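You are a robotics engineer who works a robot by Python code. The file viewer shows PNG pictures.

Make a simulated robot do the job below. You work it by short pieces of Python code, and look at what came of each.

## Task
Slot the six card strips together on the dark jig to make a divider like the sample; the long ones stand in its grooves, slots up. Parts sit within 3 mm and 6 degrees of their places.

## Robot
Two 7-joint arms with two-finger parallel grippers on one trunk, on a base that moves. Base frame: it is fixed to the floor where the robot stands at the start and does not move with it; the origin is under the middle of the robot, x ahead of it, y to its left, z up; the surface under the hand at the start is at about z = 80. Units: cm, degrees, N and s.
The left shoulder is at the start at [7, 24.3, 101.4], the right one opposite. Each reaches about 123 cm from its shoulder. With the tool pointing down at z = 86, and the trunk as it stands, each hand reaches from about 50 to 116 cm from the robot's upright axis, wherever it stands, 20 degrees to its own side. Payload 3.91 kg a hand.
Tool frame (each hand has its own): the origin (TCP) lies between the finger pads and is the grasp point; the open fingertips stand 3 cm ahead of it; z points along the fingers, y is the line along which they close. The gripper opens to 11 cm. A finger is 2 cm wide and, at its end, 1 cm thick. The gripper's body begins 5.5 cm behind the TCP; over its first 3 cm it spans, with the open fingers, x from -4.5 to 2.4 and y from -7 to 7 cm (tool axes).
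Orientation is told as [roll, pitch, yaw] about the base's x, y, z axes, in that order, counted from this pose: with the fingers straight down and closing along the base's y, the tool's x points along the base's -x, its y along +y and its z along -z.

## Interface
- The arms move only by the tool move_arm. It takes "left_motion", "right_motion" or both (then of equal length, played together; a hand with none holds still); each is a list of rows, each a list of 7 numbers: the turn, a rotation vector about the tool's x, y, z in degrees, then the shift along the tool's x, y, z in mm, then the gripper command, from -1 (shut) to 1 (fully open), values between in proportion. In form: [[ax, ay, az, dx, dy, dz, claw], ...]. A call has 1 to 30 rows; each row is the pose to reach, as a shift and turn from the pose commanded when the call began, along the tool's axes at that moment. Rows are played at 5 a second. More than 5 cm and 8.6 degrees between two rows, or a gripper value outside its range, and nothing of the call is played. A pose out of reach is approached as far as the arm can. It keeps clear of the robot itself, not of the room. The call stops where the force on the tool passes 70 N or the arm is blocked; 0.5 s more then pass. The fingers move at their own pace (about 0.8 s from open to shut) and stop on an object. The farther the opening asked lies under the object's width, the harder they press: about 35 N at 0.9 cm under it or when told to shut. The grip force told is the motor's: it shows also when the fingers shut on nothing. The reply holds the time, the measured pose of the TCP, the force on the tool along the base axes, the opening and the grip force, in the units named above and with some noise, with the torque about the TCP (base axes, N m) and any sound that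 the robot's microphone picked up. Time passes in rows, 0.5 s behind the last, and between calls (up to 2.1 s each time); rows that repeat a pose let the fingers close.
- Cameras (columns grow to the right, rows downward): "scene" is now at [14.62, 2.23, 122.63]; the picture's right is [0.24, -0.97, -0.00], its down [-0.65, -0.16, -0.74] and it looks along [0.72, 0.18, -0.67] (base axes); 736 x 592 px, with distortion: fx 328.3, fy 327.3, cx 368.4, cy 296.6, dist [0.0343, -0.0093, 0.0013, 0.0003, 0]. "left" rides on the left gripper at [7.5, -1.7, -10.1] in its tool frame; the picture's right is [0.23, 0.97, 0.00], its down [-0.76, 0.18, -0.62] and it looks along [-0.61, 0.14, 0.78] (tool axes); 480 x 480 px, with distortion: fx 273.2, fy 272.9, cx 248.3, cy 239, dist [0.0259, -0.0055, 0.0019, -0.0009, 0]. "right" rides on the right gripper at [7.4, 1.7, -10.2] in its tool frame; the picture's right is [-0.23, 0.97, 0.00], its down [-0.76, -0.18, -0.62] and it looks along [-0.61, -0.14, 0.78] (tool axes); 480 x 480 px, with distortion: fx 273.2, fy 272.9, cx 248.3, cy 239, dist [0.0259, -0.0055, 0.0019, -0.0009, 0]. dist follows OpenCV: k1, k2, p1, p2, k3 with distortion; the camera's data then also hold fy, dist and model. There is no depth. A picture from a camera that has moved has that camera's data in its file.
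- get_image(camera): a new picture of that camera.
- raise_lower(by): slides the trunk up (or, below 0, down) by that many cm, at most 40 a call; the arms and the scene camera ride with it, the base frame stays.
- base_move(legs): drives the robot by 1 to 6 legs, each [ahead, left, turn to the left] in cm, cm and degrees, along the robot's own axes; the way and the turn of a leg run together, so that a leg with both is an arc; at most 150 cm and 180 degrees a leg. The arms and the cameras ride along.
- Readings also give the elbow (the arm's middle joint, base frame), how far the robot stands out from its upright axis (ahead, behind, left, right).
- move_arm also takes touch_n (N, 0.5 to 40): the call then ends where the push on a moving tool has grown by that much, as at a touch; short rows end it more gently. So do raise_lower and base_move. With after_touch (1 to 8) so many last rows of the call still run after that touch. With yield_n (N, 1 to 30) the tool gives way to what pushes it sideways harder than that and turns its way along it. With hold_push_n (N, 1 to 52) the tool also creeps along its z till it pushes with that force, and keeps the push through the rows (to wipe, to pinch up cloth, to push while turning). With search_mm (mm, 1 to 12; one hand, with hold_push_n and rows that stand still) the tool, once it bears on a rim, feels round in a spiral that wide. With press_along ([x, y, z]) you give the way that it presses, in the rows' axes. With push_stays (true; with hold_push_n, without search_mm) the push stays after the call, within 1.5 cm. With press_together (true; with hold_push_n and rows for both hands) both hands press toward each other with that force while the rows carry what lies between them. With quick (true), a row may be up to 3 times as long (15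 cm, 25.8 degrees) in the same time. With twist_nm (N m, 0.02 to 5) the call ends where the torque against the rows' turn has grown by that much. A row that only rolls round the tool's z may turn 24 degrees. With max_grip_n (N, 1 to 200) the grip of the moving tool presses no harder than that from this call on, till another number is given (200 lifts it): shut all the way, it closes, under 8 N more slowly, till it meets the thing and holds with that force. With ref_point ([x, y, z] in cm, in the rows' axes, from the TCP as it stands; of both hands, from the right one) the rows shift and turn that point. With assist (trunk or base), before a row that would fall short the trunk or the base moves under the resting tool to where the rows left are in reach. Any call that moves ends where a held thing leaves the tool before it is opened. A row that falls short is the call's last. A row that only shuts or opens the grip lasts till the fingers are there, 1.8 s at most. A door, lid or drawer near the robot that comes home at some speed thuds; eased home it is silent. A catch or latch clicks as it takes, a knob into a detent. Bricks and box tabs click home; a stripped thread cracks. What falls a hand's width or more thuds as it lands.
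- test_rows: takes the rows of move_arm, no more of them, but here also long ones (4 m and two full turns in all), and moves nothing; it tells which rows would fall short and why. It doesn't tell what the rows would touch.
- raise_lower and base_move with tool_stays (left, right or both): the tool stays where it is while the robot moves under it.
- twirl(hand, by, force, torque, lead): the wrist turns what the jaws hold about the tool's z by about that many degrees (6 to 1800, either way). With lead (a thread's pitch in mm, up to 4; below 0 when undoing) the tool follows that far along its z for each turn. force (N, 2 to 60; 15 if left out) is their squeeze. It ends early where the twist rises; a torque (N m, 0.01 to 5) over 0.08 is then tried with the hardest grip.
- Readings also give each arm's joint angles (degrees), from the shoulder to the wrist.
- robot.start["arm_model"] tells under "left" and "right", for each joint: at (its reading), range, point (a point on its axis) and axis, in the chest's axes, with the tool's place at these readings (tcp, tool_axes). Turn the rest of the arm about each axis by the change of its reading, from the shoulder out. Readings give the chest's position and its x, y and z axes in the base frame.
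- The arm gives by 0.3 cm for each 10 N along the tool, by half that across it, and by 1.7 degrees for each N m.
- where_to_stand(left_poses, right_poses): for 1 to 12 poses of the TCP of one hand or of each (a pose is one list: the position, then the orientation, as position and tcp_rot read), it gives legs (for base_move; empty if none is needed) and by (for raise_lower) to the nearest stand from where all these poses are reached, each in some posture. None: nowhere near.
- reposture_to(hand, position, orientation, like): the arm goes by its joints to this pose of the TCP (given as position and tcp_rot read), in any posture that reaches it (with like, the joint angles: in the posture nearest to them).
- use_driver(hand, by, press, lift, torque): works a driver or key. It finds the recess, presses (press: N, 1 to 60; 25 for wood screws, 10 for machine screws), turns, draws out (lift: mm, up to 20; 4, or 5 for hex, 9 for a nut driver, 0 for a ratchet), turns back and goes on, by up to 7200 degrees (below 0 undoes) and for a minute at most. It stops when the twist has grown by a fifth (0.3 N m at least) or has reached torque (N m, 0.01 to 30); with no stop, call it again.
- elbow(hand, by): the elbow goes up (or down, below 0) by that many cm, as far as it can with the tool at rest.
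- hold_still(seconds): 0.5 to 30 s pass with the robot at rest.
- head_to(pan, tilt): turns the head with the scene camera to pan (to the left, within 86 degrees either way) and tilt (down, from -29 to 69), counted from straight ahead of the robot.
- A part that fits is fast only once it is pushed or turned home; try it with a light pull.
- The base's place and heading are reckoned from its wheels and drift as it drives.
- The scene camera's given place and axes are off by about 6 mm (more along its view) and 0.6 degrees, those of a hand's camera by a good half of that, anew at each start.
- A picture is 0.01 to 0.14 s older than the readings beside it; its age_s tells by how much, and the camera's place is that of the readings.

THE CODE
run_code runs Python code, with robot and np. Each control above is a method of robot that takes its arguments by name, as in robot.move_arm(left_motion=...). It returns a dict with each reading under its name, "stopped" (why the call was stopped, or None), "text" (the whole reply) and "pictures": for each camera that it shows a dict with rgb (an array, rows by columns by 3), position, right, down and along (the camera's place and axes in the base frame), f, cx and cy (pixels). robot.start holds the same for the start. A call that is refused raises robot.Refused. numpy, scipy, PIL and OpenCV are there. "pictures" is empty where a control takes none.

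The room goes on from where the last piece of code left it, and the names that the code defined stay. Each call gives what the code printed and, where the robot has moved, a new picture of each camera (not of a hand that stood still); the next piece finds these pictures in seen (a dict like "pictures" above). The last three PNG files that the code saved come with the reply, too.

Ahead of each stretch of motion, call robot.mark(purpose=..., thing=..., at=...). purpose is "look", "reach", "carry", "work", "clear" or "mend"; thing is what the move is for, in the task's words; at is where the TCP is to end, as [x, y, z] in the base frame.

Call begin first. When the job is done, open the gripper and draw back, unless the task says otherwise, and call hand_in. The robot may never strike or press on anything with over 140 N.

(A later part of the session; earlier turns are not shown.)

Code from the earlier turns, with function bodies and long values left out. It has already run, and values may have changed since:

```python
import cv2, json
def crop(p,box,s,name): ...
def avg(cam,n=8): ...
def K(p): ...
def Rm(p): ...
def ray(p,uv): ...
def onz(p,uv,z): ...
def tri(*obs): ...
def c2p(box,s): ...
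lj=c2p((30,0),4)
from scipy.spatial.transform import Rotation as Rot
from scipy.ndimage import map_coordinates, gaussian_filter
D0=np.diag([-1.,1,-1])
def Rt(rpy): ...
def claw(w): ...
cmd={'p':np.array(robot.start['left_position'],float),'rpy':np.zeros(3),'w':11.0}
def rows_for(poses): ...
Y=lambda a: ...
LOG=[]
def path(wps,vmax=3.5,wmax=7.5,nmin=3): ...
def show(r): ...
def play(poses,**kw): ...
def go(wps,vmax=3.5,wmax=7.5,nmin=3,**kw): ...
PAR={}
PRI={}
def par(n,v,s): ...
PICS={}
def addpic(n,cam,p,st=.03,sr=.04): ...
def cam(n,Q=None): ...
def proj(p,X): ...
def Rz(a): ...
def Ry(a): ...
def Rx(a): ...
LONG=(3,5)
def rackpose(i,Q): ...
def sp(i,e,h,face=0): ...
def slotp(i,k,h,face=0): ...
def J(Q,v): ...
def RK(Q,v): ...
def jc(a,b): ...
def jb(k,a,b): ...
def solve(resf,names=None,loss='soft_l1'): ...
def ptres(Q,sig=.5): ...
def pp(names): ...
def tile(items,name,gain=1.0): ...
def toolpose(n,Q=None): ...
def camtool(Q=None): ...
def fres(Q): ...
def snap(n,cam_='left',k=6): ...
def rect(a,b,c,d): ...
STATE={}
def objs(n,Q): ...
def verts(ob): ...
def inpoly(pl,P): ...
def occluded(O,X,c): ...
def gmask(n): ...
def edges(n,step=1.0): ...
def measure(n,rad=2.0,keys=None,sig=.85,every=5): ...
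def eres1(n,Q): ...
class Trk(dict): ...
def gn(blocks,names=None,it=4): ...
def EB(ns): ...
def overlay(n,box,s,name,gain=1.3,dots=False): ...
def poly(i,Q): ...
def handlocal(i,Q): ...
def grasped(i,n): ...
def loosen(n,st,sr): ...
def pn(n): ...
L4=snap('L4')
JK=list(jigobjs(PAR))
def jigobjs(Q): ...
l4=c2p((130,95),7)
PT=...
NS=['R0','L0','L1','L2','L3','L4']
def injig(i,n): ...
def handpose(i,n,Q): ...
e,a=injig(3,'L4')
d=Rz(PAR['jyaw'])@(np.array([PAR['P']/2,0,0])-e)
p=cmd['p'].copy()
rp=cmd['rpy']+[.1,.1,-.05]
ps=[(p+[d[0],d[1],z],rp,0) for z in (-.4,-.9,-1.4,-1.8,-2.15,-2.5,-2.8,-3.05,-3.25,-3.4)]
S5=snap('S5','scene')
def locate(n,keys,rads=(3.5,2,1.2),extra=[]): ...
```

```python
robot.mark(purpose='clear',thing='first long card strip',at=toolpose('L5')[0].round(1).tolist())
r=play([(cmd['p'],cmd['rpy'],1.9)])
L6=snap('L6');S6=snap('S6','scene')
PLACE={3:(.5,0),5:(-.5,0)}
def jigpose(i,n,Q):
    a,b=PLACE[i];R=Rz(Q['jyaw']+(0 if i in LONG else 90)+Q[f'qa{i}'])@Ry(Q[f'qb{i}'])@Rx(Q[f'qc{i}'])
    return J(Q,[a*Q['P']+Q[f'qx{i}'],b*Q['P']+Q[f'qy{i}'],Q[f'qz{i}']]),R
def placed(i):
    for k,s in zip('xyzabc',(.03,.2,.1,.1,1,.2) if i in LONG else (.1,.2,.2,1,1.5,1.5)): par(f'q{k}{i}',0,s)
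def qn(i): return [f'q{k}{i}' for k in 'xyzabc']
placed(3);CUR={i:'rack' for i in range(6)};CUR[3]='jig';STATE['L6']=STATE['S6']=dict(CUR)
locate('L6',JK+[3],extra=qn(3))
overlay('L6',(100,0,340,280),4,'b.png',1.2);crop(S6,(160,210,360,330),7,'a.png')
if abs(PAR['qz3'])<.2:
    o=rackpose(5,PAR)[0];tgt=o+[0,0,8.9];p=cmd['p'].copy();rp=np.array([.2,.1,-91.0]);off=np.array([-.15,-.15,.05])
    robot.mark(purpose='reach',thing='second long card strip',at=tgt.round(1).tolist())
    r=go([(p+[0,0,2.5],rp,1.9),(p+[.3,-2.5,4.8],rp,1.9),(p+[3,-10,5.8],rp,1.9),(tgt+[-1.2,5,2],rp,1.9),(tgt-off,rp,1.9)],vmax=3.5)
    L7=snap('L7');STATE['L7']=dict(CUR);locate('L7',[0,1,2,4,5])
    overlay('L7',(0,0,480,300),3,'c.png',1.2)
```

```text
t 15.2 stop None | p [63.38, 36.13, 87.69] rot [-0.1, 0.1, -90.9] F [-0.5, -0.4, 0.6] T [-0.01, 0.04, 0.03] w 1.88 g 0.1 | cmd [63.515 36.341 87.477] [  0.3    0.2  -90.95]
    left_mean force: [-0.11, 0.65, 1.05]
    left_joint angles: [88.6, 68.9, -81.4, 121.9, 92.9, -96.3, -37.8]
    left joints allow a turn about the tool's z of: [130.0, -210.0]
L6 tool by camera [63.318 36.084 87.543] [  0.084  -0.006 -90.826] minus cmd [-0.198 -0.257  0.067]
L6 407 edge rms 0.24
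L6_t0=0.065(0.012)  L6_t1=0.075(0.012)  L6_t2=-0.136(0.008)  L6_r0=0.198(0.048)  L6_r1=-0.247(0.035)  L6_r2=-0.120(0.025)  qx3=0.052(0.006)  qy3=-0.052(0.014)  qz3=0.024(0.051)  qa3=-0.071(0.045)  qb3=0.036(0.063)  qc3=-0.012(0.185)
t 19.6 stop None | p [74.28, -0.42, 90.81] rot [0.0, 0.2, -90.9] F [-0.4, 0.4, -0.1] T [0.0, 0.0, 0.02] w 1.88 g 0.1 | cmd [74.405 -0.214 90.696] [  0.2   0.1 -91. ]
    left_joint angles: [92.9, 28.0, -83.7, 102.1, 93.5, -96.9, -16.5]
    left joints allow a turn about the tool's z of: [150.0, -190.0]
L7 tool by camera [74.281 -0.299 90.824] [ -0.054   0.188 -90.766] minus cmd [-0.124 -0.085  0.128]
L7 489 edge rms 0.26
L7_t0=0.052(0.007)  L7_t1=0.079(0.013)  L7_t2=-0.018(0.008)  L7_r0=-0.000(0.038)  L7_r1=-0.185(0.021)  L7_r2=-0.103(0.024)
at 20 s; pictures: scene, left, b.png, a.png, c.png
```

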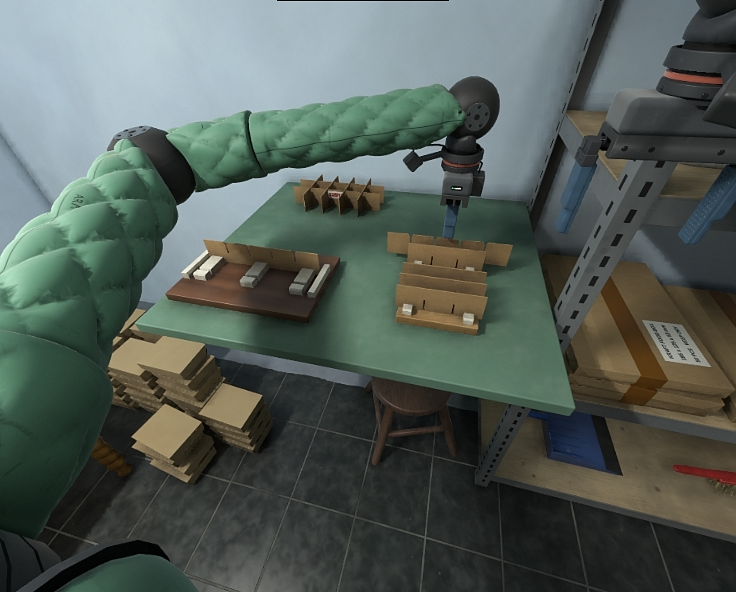

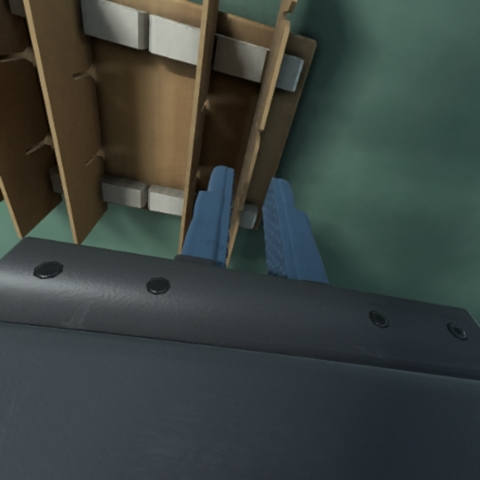

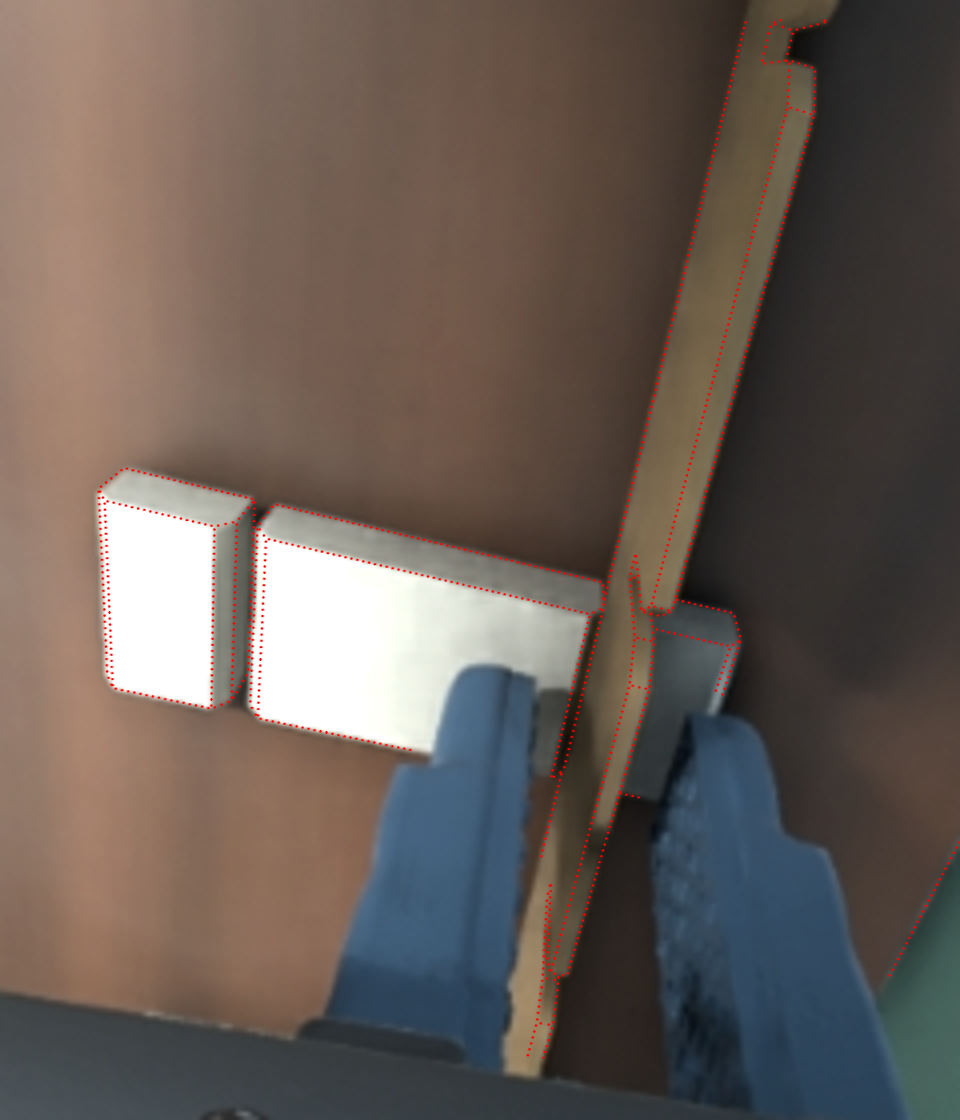

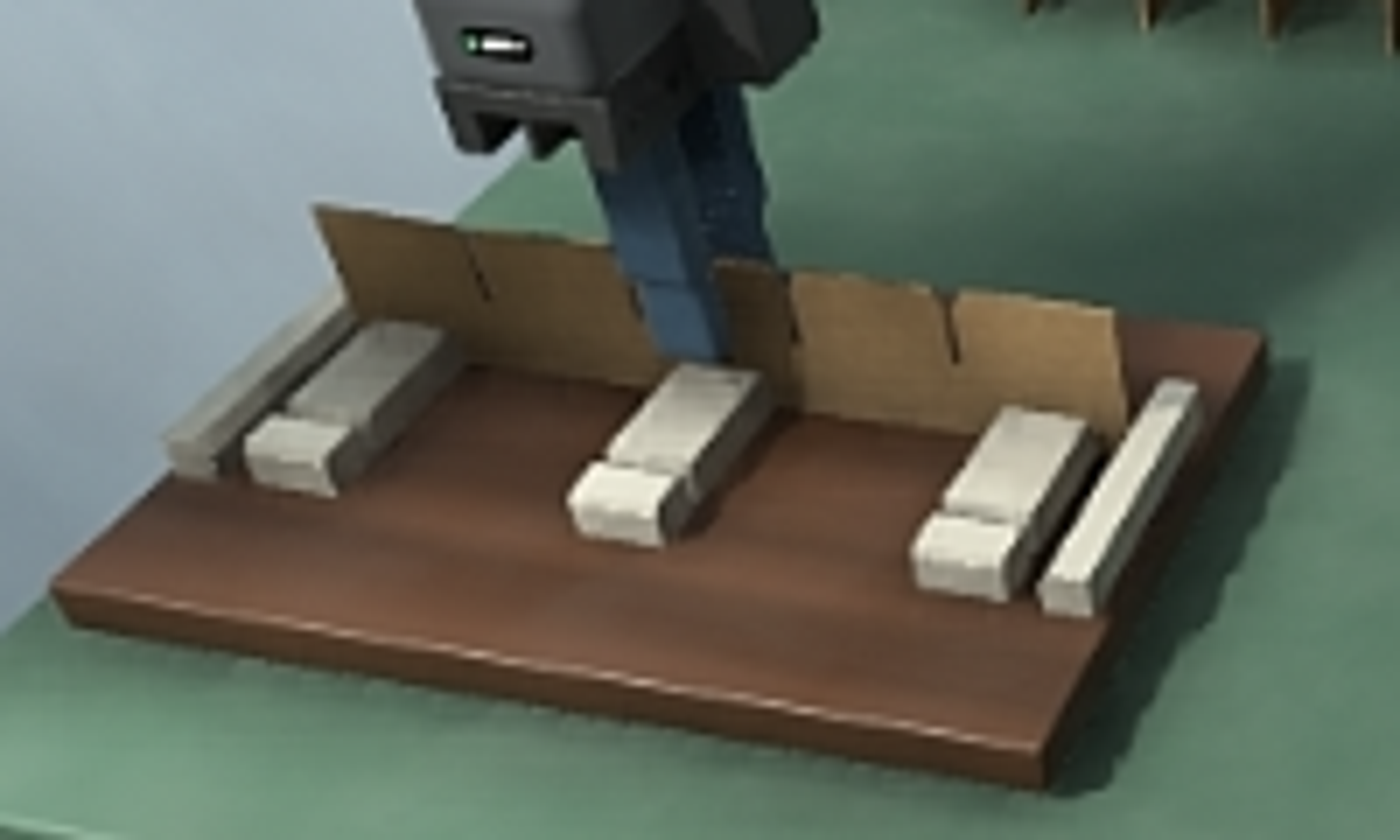

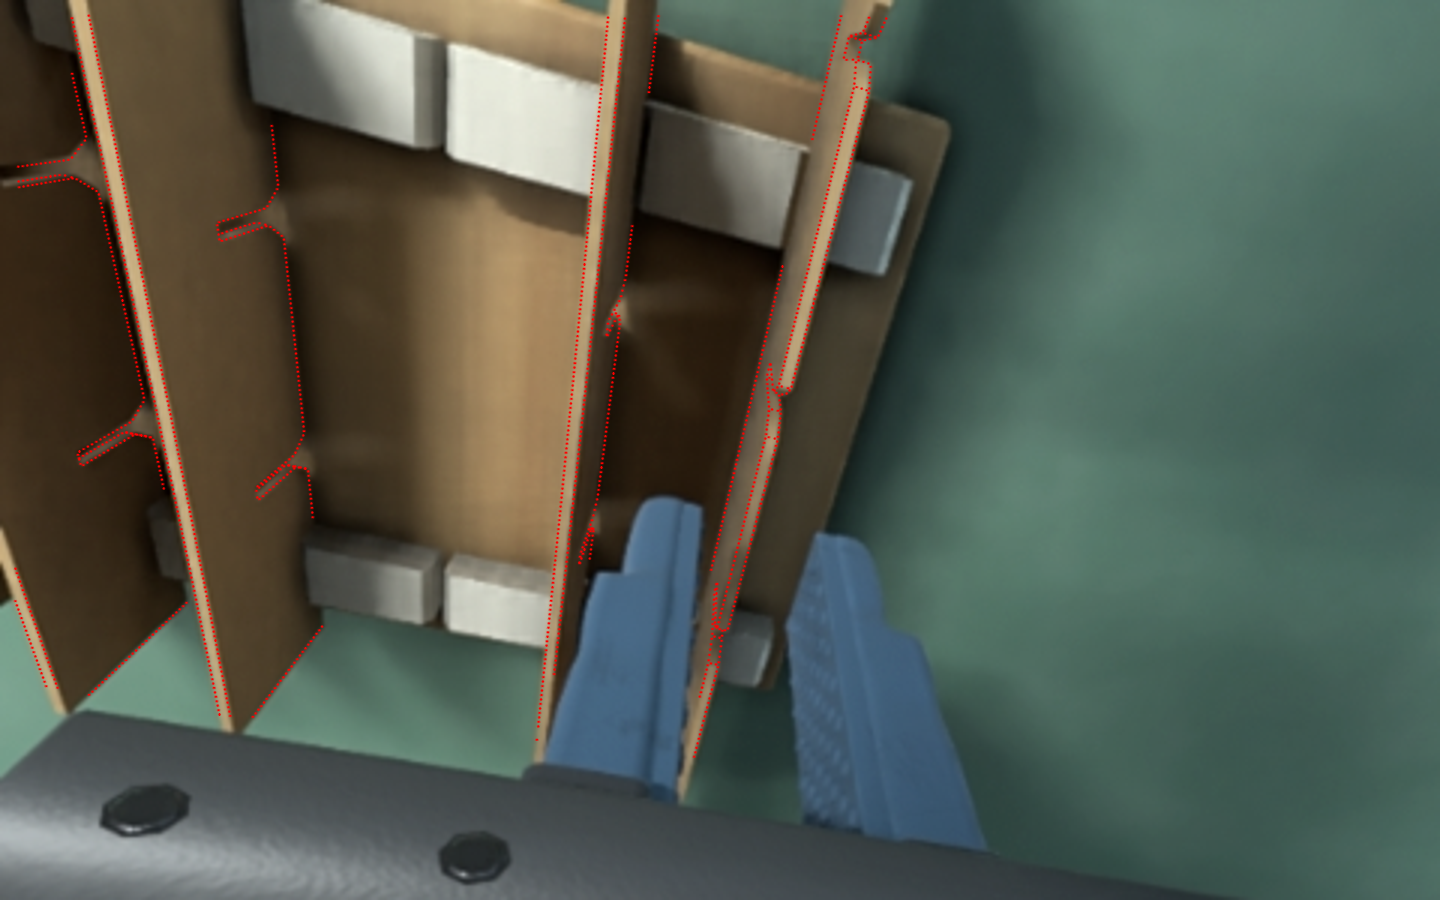

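```python
NS=['R0','L0','L1','L2','L3','L4','L5','L6','L7']
def globalfit(remeas):
    for n in remeas: measure(n,rad=1.2,every=4)
    gn([lambda Q:ptres(Q,.4),fres]+EB(NS),it=3);print([float(np.round(eres1(n,PAR).std()*.35,2)) for n in NS])
globalfit(NS[1:])
pp(['H','Ls','Ll','P','rz','jx','jy','jyaw','jz','ryaw']+pn('left')+qn(3))
def toolrpy(n): return Rot.from_matrix(toolpose(n)[1]@D0).as_euler('xyz',degrees=True)
def grip(i,n,m,name,depth=5.6):
    o,R=rackpose(i,PAR);tgt=o+R@[0,0,3.5]+[0,0,depth-3.5];d=tgt-toolpose(n)[0]+[-.07,.04,0]
    print('delta',d,'rpy',toolrpy(n))
    robot.mark(purpose='reach',thing=name,at=tgt.round(1).tolist())
    ps=path([(cmd['p']+d,cmd['rpy'],1.9)],vmax=1.6);ps+=[(ps[-1][0],ps[-1][1],0)]
    r=play(ps);snap(m);STATE[m]=dict(CUR)
    others=[k for k in CUR if CUR[k]=='rack' and k!=i]
    if others: locate(m,others)
    grasped(i,m);CUR[i]='hand';STATE[m]=dict(CUR);return r
def hn(i): return [f'h{k}{i}' for k in 'xyzabc']
r=grip(5,'L7','L8','second long card strip')
if r['stopped'] is None and np.linalg.norm(r['left_contact_force'])<6:
    tgt=J(PAR,[-PAR['P']/2,0,PAR['hz5']+3.0])
    robot.mark(purpose='carry',thing='second long card strip',at=tgt.round(1).tolist())
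    p=cmd['p'].copy();rp=cmd['rpy'].copy();rp2=[.25,.15,-91.0]
    r=go([(p+[0,0,3],rp,0),(p+[-.3,1.5,6.4],rp,0),(p+[-4,9,7.6],rp,0),(tgt+[3.5,-8,4.4],rp2,0),(tgt+[.5,-1,2.6],rp2,0),(tgt+[.25,0,0],rp2,0)],vmax=3.2)
    L9=snap('L9');S9=snap('S9','scene');STATE['L9']=STATE['S9']=dict(CUR)
    locate('L9',JK+[3,5],extra=hn(5));print(injig(5,'L9'))
    overlay('L9',(100,0,420,280),4,'b.png',1.2);overlay('S9',(160,210,360,330),7,'a.png',1.1)
```

```text
[0.33, 0.17, 0.13, 0.19, 0.32, 0.18, 0.22, 0.22, 0.19]
H=4.915(0.015)  Ls=14.898(0.033)  Ll=24.893(0.055)  P=4.974(0.010)  rz=81.870(0.058)  jx=60.734(0.037)  jy=36.332(0.038)  jyaw=-0.931(0.083)  jz=82.016(0.061)  ryaw=-0.883(0.099)  left_t0=-0.083(0.016)  left_t1=0.526(0.028)  left_t2=0.174(0.045)  left_r0=-0.007(0.042)  left_r1=0.333(0.059)  left_r2=0.030(0.058)  qx3=0.046(0.007)  qy3=-0.058(0.016)  qz3=0.041(0.053)  qa3=-0.085(0.046)  qb3=0.059(0.068)  qc3=0.001(0.185)
delta [-0.114  0.034 -3.392] rpy [ -0.253   0.134 -90.817]
t 21.6 stop None | p [74.16, -0.07, 87.47] rot [0.0, 0.3, -90.9] F [0.7, -0.1, 0.7] T [0.0, -0.01, -0.04] w 0.09 g 35.4 | cmd [74.291 -0.18  87.304] [  0.2   0.1 -91. ]
    left_joint angles: [90.8, 28.4, -84.7, 102.9, 91.3, -95.4, -16.3]
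    left joints allow a turn about the tool's z of: [150.0, -190.0]
L8 tool by camera [74.046 -0.131 87.452] [ -0.078   0.183 -90.803] minus cmd [-0.245  0.049  0.148]
L8 147 edge rms 0.28
L8_t0=-0.142(0.012)  L8_t1=-0.152(0.024)  L8_t2=0.165(0.016)  L8_r0=-0.056(0.079)  L8_r1=0.204(0.057)  L8_r2=0.222(0.056)
in hand [-0.221  0.281  5.366] [-0.197  0.349 -0.119]
t 26.9 stop None | p [58.48, 36.19, 90.63] rot [0.0, 0.3, -90.9] F [-0.2, 0.5, -0.1] T [-0.01, -0.01, 0.03] w 0.09 g 34.6 | cmd [58.498 36.373 90.382] [  0.25   0.15 -91.  ]
    left_joint angles: [90.8, 72.4, -79.7, 127.7, 96.5, -98.5, -35.0]
    left joints allow a turn about the tool's z of: [130.0, -200.0]
L9 tool by camera [58.333 36.077 90.516] [  0.02    0.113 -90.778] minus cmd [-0.165 -0.296  0.134]
L9 488 edge rms 0.2
L9_t0=-0.039(0.009)  L9_t1=-0.157(0.013)  L9_t2=-0.056(0.006)  L9_r0=-0.125(0.041)  L9_r1=0.008(0.024)  L9_r2=0.046(0.021)  hx5=-0.225(0.013)  hy5=-0.011(0.007)  hz5=5.384(0.035)  ha5=-0.028(0.059)  hb5=-0.190(0.051)  hc5=-0.194(0.173)
(array([-2.467, -0.395,  3.079]), array([-0.195, -0.272,  0.094]))
at 27 s; pictures: scene, left, b.png, a.png
```

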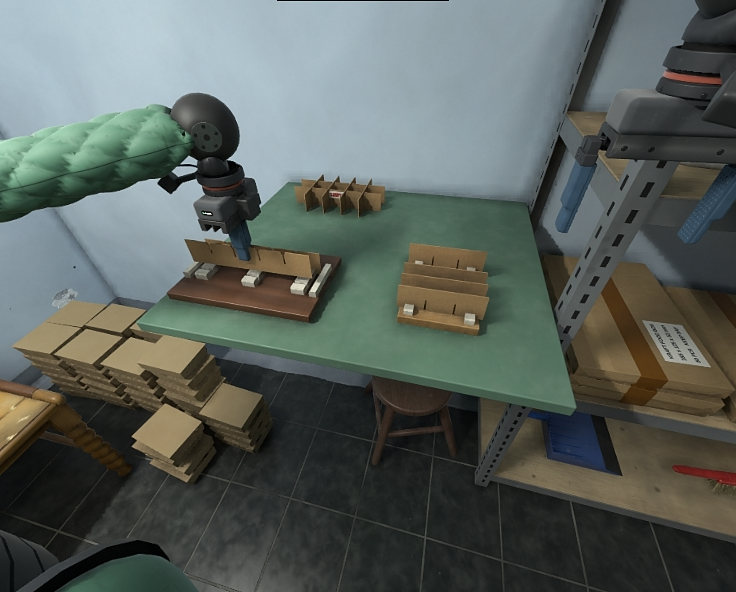

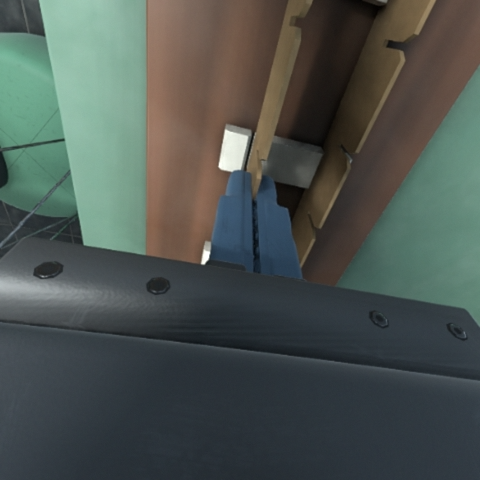

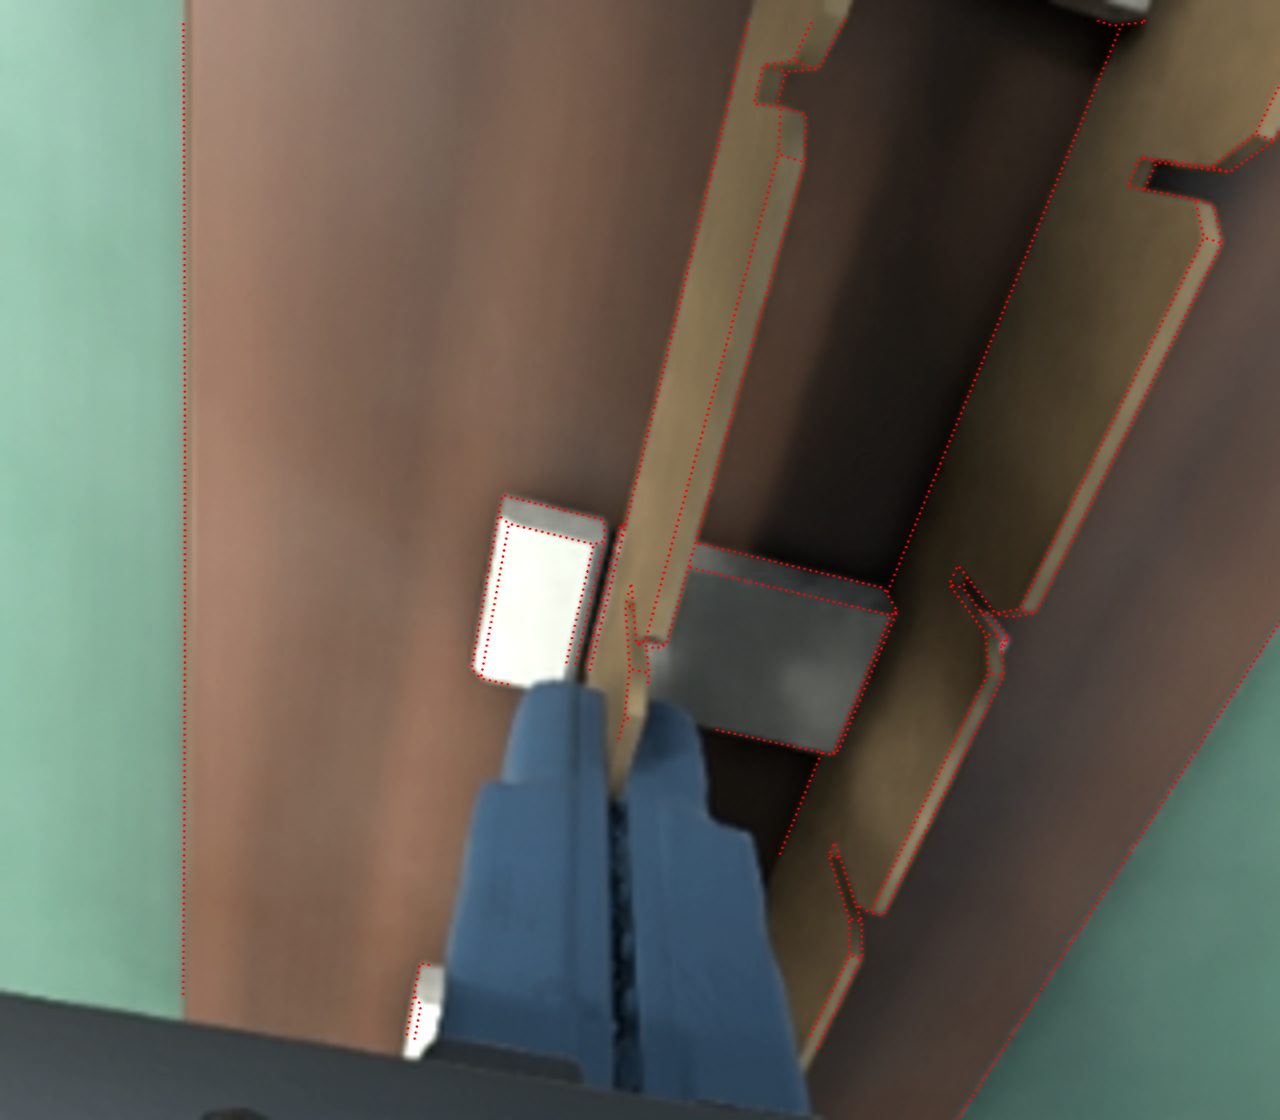

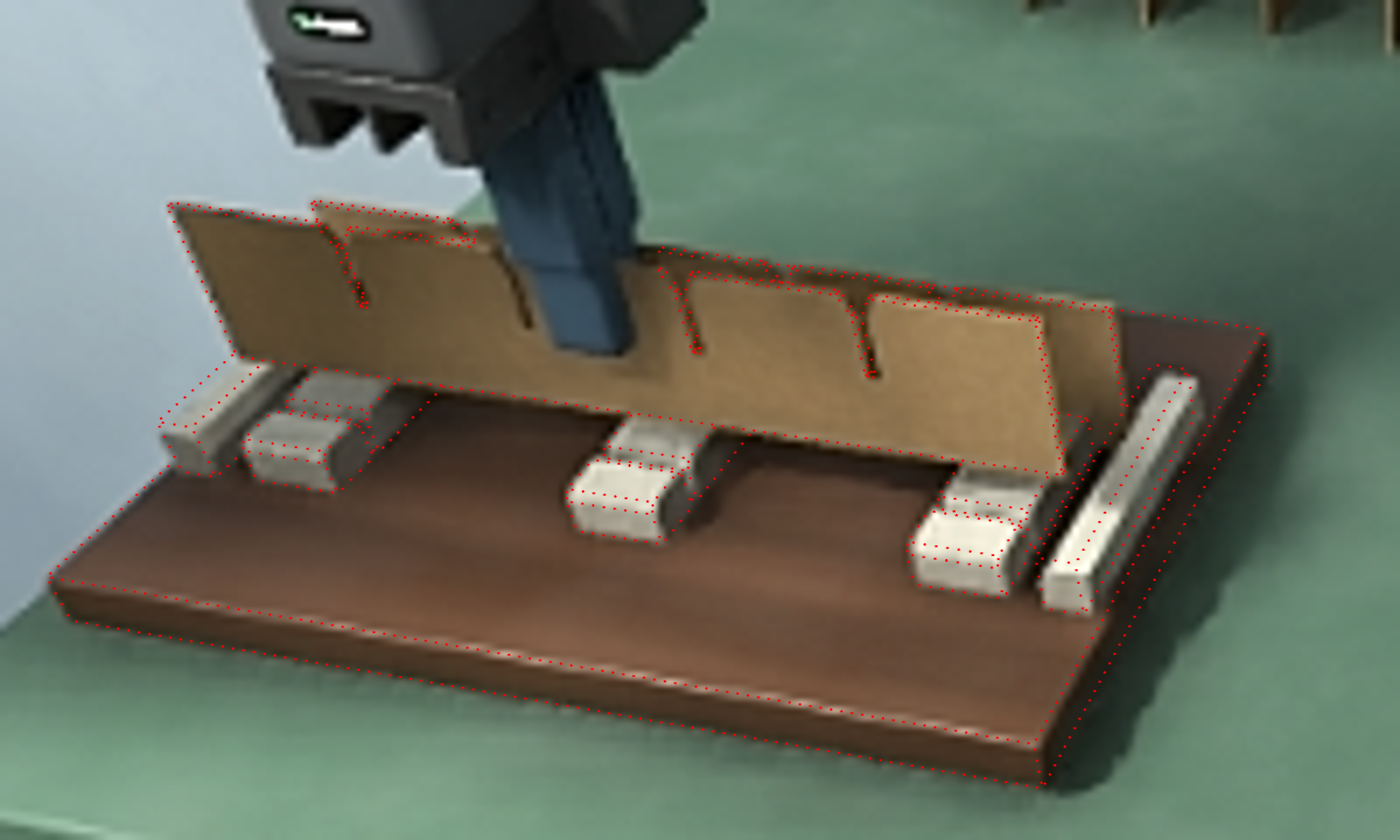

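```python
for k in pn('L8'): PAR[k]=0
PRI['hx5']=(-.2,.2);PRI['hz5']=(5.55,.15);PAR['hz5']=5.55
locate('L8',[0,1,2,4,5],rads=(5,3,2,1.2,1.2),extra=hn(5))
locate('L9',JK+[3,5],rads=(2,1.2,1.2),extra=hn(5));print(injig(5,'L9'))
overlay('L8',(0,0,400,280),3,'a.png',1.3);overlay('L9',(230,0,330,200),7,'b.png',1.3)
```

```text
L8 245 edge rms 0.24
L8_t0=-0.144(0.012)  L8_t1=-0.153(0.024)  L8_t2=0.156(0.016)  L8_r0=-0.065(0.079)  L8_r1=0.231(0.055)  L8_r2=0.231(0.056)  hx5=-0.225(0.014)  hy5=-0.000(0.008)  hz5=5.508(0.067)  ha5=-0.131(0.055)  hb5=-0.107(0.065)  hc5=-0.208(0.187)
L9 485 edge rms 0.2
L9_t0=-0.038(0.009)  L9_t1=-0.158(0.013)  L9_t2=-0.055(0.006)  L9_r0=-0.124(0.041)  L9_r1=0.007(0.024)  L9_r2=0.046(0.021)  hx5=-0.223(0.014)  hy5=0.002(0.009)  hz5=5.526(0.072)  ha5=-0.040(0.061)  hb5=-0.083(0.067)  hc5=-0.188(0.187)
(array([-2.453, -0.393,  2.936]), array([-0.189, -0.164,  0.08 ]))
at 27 s; pictures: a.png, b.png
```

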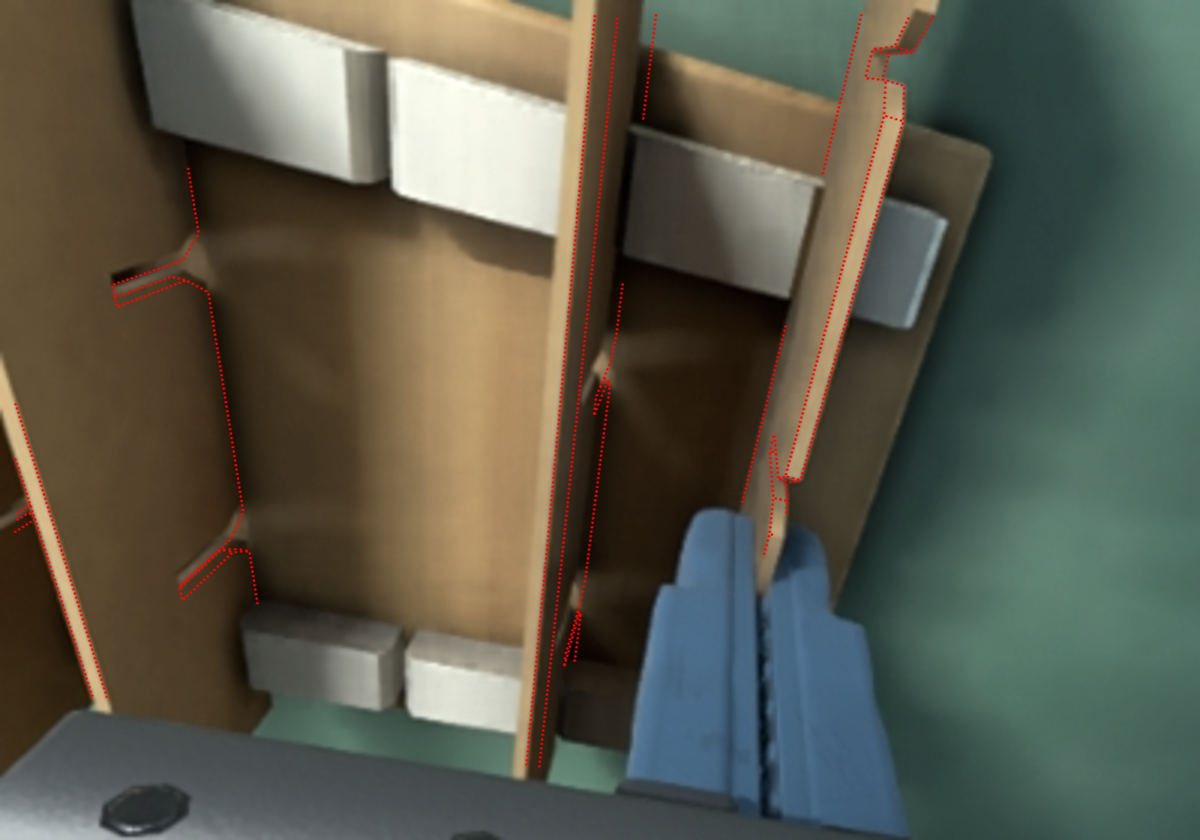

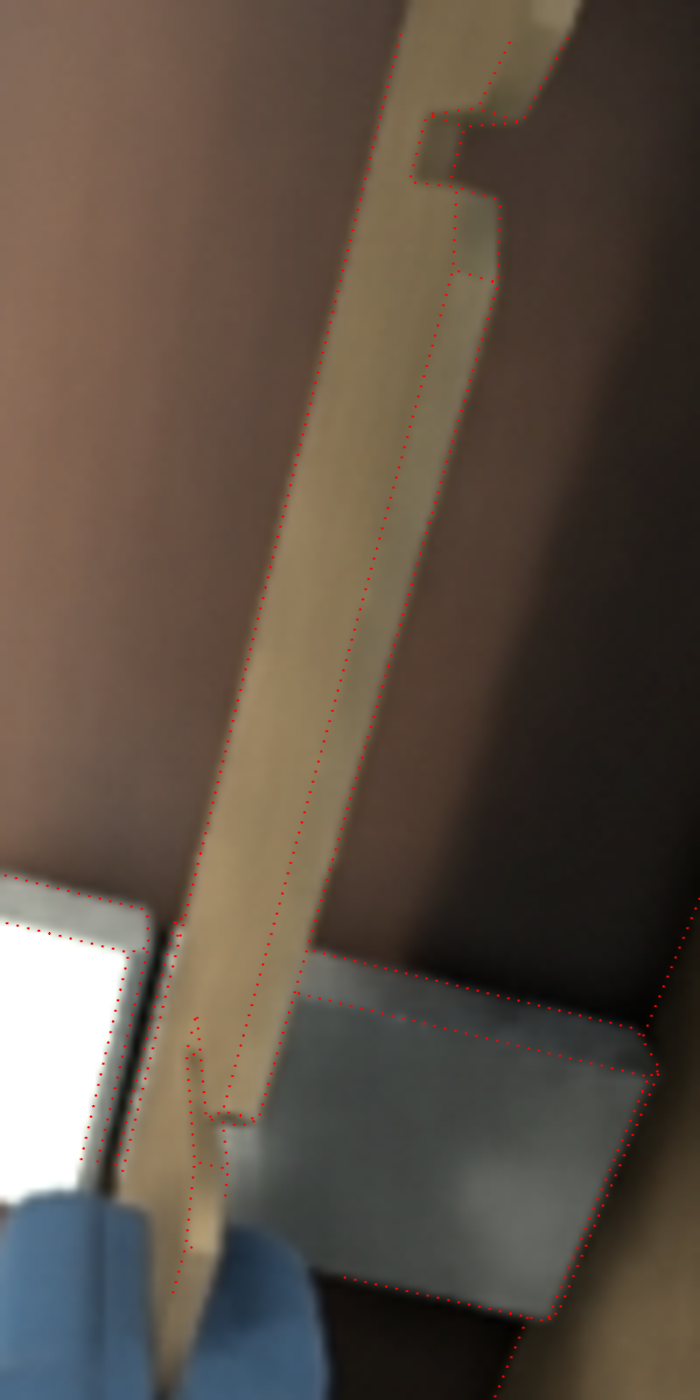

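```python
for c,r in LOG: print(r['t'],r['chest position'],r['chest axes'][0],r['chest axes'][1],np.array(r['left_position'])-c['p'],r['right_position'])
for n in ['S0','S4','S5','S6','S9']: print(n,PICS[n][1]['position'],PICS[n][1]['along'])
def coarse(n,keys,rng=.35,st=.05):
    p=PICS[n][1];im=gaussian_filter(np.sqrt(p['rgb'].astype(float)),(.6,.6,0));gy,gx=np.gradient(im,axis=(0,1))
    E=[e for e in edges(n,step=3) if e[0] in keys and STATE[n].get(e[0])!='hand']
    X=np.concatenate([e[4][e[7]] for e in E]);T=np.concatenate([e[6][e[7]] for e in E]);C=cam(n);best=(-1,None)
    g=np.arange(-rng,rng+.01,st);uv0=proj(C,X);Jd=np.stack([(proj(C,X-.1*np.eye(3)[k])-uv0)/.1 for k in range(3)],-1)
    Dd=np.array(np.meshgrid(g,g,g)).reshape(3,-1).T
    UV=(uv0[None]+np.einsum('nij,dj->dni',Jd,Dd)).astype(np.float32)
    ax=cv2.remap(gx.astype(np.float32),UV[...,0],UV[...,1],cv2.INTER_LINEAR);ay=cv2.remap(gy.astype(np.float32),UV[...,0],UV[...,1],cv2.INTER_LINEAR)
    sc=np.sqrt(np.linalg.norm(-ax*T[None,:,1,None]+ay*T[None,:,0,None],axis=2)).mean(1)
    d=Dd[np.argmax(sc)];t=p['_R'].T@d
    for k in range(3): PAR[f'{n}_t{k}']+=float(t[k])
    return d
def loc(n,keys,extra=[]):
    print('coarse',coarse(n,keys));locate(n,keys,rads=(2,1.5,1.2),extra=extra)
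for k in pn('L8'): PAR[k]=0
loc('L8',[0,1,2,4]);grasped(5,'L8')
loc('L9',JK+[3,5],extra=hn(5));print(injig(5,'L9'))
for (c,r),n in zip(LOG,['L1','L2','L3','L4','L5','L6','L7','L8','L9']): print(n,toolpose(n)[0]-c['p'],toolrpy(n)-c['rpy'],r['chest position'])
```

```text
4.2 [0.91, -0.18, 101.42] [1.0, -0.0001, -0.0093] [0.0001, 1.0, 0.0008] [-0.28 -0.25  0.17] [51.42, -17.79, 106.02]
6.2 [0.98, -0.05, 101.03] [1.0, 0.0, -0.0095] [0.0, 1.0, 0.0013] [-0.146 -0.184 -0.029] [51.42, -17.81, 106.01]
8.1 [0.98, -0.05, 101.03] [1.0, 0.0, -0.0095] [0.0, 1.0, 0.0013] [-0.078 -0.211  0.229] [51.42, -17.81, 106.01]
12.4 [0.83, 0.15, 101.44] [1.0, 0.0001, -0.008] [-0.0001, 1.0, -0.0012] [-0.083 -0.057  0.103] [51.28, -17.6, 106.16]
14.7 [0.82, 0.17, 101.44] [1.0, 0.0, -0.0078] [0.0, 1.0, -0.0013] [-0.175 -0.231  0.333] [51.27, -17.61, 106.16]
15.2 [0.84, 0.15, 101.43] [1.0, -0.0001, -0.0081] [0.0001, 1.0, -0.0012] [-0.135 -0.211  0.213] [51.3, -17.62, 106.14]
19.6 [1.04, -0.05, 101.38] [1.0, 0.0, -0.0097] [0.0, 1.0, 0.0013] [-0.125 -0.206  0.114] [51.32, -17.9, 106.09]
21.6 [1.04, -0.05, 101.37] [1.0, 0.0, -0.0098] [0.0, 1.0, 0.0013] [-0.131  0.11   0.166] [51.33, -17.91, 106.08]
26.9 [0.68, 0.25, 101.39] [1.0, 0.0001, -0.0077] [-0.0001, 1.0, -0.0012] [-0.018 -0.183  0.248] [51.31, -17.65, 106.17]
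S0 [ 14.62   2.23 122.63] [ 0.723  0.175 -0.669]
S4 [ 14.57   2.23 122.74] [ 0.723  0.175 -0.668]
S5 [ 14.55   2.24 122.75] [ 0.723  0.175 -0.668]
S6 [ 14.58   2.21 122.74] [ 0.723  0.175 -0.668]
S9 [ 14.53   2.23 122.59] [ 0.723  0.175 -0.668]
coarse [ 0.15 -0.    0.05]
L8 235 edge rms 0.17
L8_t0=0.186(0.007)  L8_t1=0.093(0.024)  L8_t2=-0.007(0.010)  L8_r0=0.069(0.076)  L8_r1=-0.105(0.030)  L8_r2=-0.032(0.036)
in hand [-0.222  0.055  5.635] [-0.227 -0.071 -0.125]
coarse [-0. -0. -0.]
L9 484 edge rms 0.2
L9_t0=-0.038(0.009)  L9_t1=-0.159(0.013)  L9_t2=-0.055(0.006)  L9_r0=-0.132(0.041)  L9_r1=0.007(0.024)  L9_r2=0.047(0.021)  hx5=-0.223(0.013)  hy5=0.009(0.007)  hz5=5.621(0.037)  ha5=-0.060(0.061)  hb5=-0.018(0.052)  hc5=-0.200(0.174)
(array([-2.446, -0.394,  2.841]), array([-0.208, -0.102,  0.061]))
L1 [-0.296 -0.252  0.263] [-0.215 -0.152  0.297] [0.91, -0.18, 101.42]
L2 [-0.187 -0.058  0.043] [-0.297 -0.166  0.2  ] [0.98, -0.05, 101.03]
L3 [-0.071 -0.105 -0.024] [ 0.281 -0.021  0.143] [0.98, -0.05, 101.03]
L4 [-0.291 -0.047  0.022] [-0.184 -0.184  0.086] [0.83, 0.15, 101.44]
L5 [-0.24  -0.134  0.257] [-0.361 -0.064  0.098] [0.82, 0.17, 101.44]
L6 [-0.197 -0.199  0.147] [-0.442 -0.092  0.083] [0.84, 0.15, 101.43]
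L7 [-0.103 -0.132  0.166] [-0.453  0.034  0.183] [1.04, -0.05, 101.38]
L8 [-0.074  0.029  0.202] [-0.394  0.128  0.157] [1.04, -0.05, 101.37]
L9 [-0.229 -0.171  0.096] [-0.167 -0.158  0.19 ] [0.68, 0.25, 101.39]
at 27 s; pictures: none, as the robot has not moved
```

```python
e,a=injig(5,'L9');want=np.array([-PAR['P']/2+.02,-.04,0])
d=Rz(PAR['jyaw'])@(want-e);print(d)
robot.mark(purpose='carry',thing='second long card strip',at=(toolpose('L9')[0]+d).round(1).tolist())
p=cmd['p'].copy();rp=cmd['rpy']+[.25,.05,-.05]
r=go([(p+[d[0],d[1],-.9],rp,0)])
def look(k,keys,extra=[]):
    snap(f'L{k}');snap(f'S{k}','scene');STATE[f'L{k}']=STATE[f'S{k}']=dict(CUR);loc(f'L{k}',keys,extra)
look(10,JK+[3,5]);e,a=injig(5,'L10');print(e,a)
d=Rz(PAR['jyaw'])@(want-e);print(d)
if np.abs(d[:2]).max()<.2:
    p=cmd['p'].copy()
    ps=[(p+[d[0]*.7,d[1]*.7,(d[2]-.12)*f],rp,0) for f in (.15,.35,.55,.72,.85,.94,1)]
    r=play(ps,touch_n=5)
    look(11,JK+[3,5]);print(injig(5,'L11'))
    overlay('L11',(100,0,480,280),3,'b.png',1.2);crop(PICS['S11'][1],(160,210,360,330),7,'a.png')
```

```text
[-0.016  0.354 -2.841]
t 28.0 stop None | p [58.31, 36.69, 89.65] rot [0.4, 0.3, -90.9] F [0.2, -0.4, -0.2] T [0.02, -0.02, -0.02] w 0.09 g 35.0 | cmd [58.482 36.727 89.482] [  0.5    0.2  -91.05]
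    left_joint angles: [90.0, 73.2, -79.9, 128.0, 95.3, -97.6, -35.7]
    left joints allow a turn about the tool's z of: [130.0, -200.0]
L10 tool by camera [58.302 36.639 89.616] [  0.37    0.123 -90.724] minus cmd [-0.18  -0.088  0.133]
coarse [-0.05  0.05 -0.05]
L10 512 edge rms 0.25
L10_t0=-0.069(0.008)  L10_t1=-0.111(0.012)  L10_t2=-0.026(0.006)  L10_r0=-0.102(0.038)  L10_r1=0.014(0.024)  L10_r2=0.109(0.021)
[-2.465  0.117  1.943] [-0.158 -0.487  0.069]
[-0.005 -0.157 -1.943]
t 29.7 stop None | p [58.45, 36.55, 87.71] rot [0.5, 0.3, -90.9] F [1.6, 1.0, 0.2] T [0.01, -0.05, 0.01] w 0.09 g 35.5 | cmd [58.478 36.617 87.419] [  0.5    0.2  -91.05]
    left_joint angles: [88.3, 73.3, -80.6, 128.4, 93.5, -96.1, -35.6]
    left joints allow a turn about the tool's z of: [130.0, -200.0]
L11 tool by camera [58.225 36.466 87.61 ] [  0.347   0.163 -90.745] minus cmd [-0.253 -0.151  0.19 ]
coarse [-0.05  0.1  -0.  ]
L11 456 edge rms 0.24
L11_t0=-0.061(0.008)  L11_t1=-0.110(0.010)  L11_t2=-0.035(0.004)  L11_r0=-0.082(0.036)  L11_r1=0.148(0.025)  L11_r2=0.160(0.021)
(array([-2.493, -0.032, -0.058]), array([-0.067, -0.593,  0.09 ]))
at 30 s; pictures: scene, left, b.png, a.png
```

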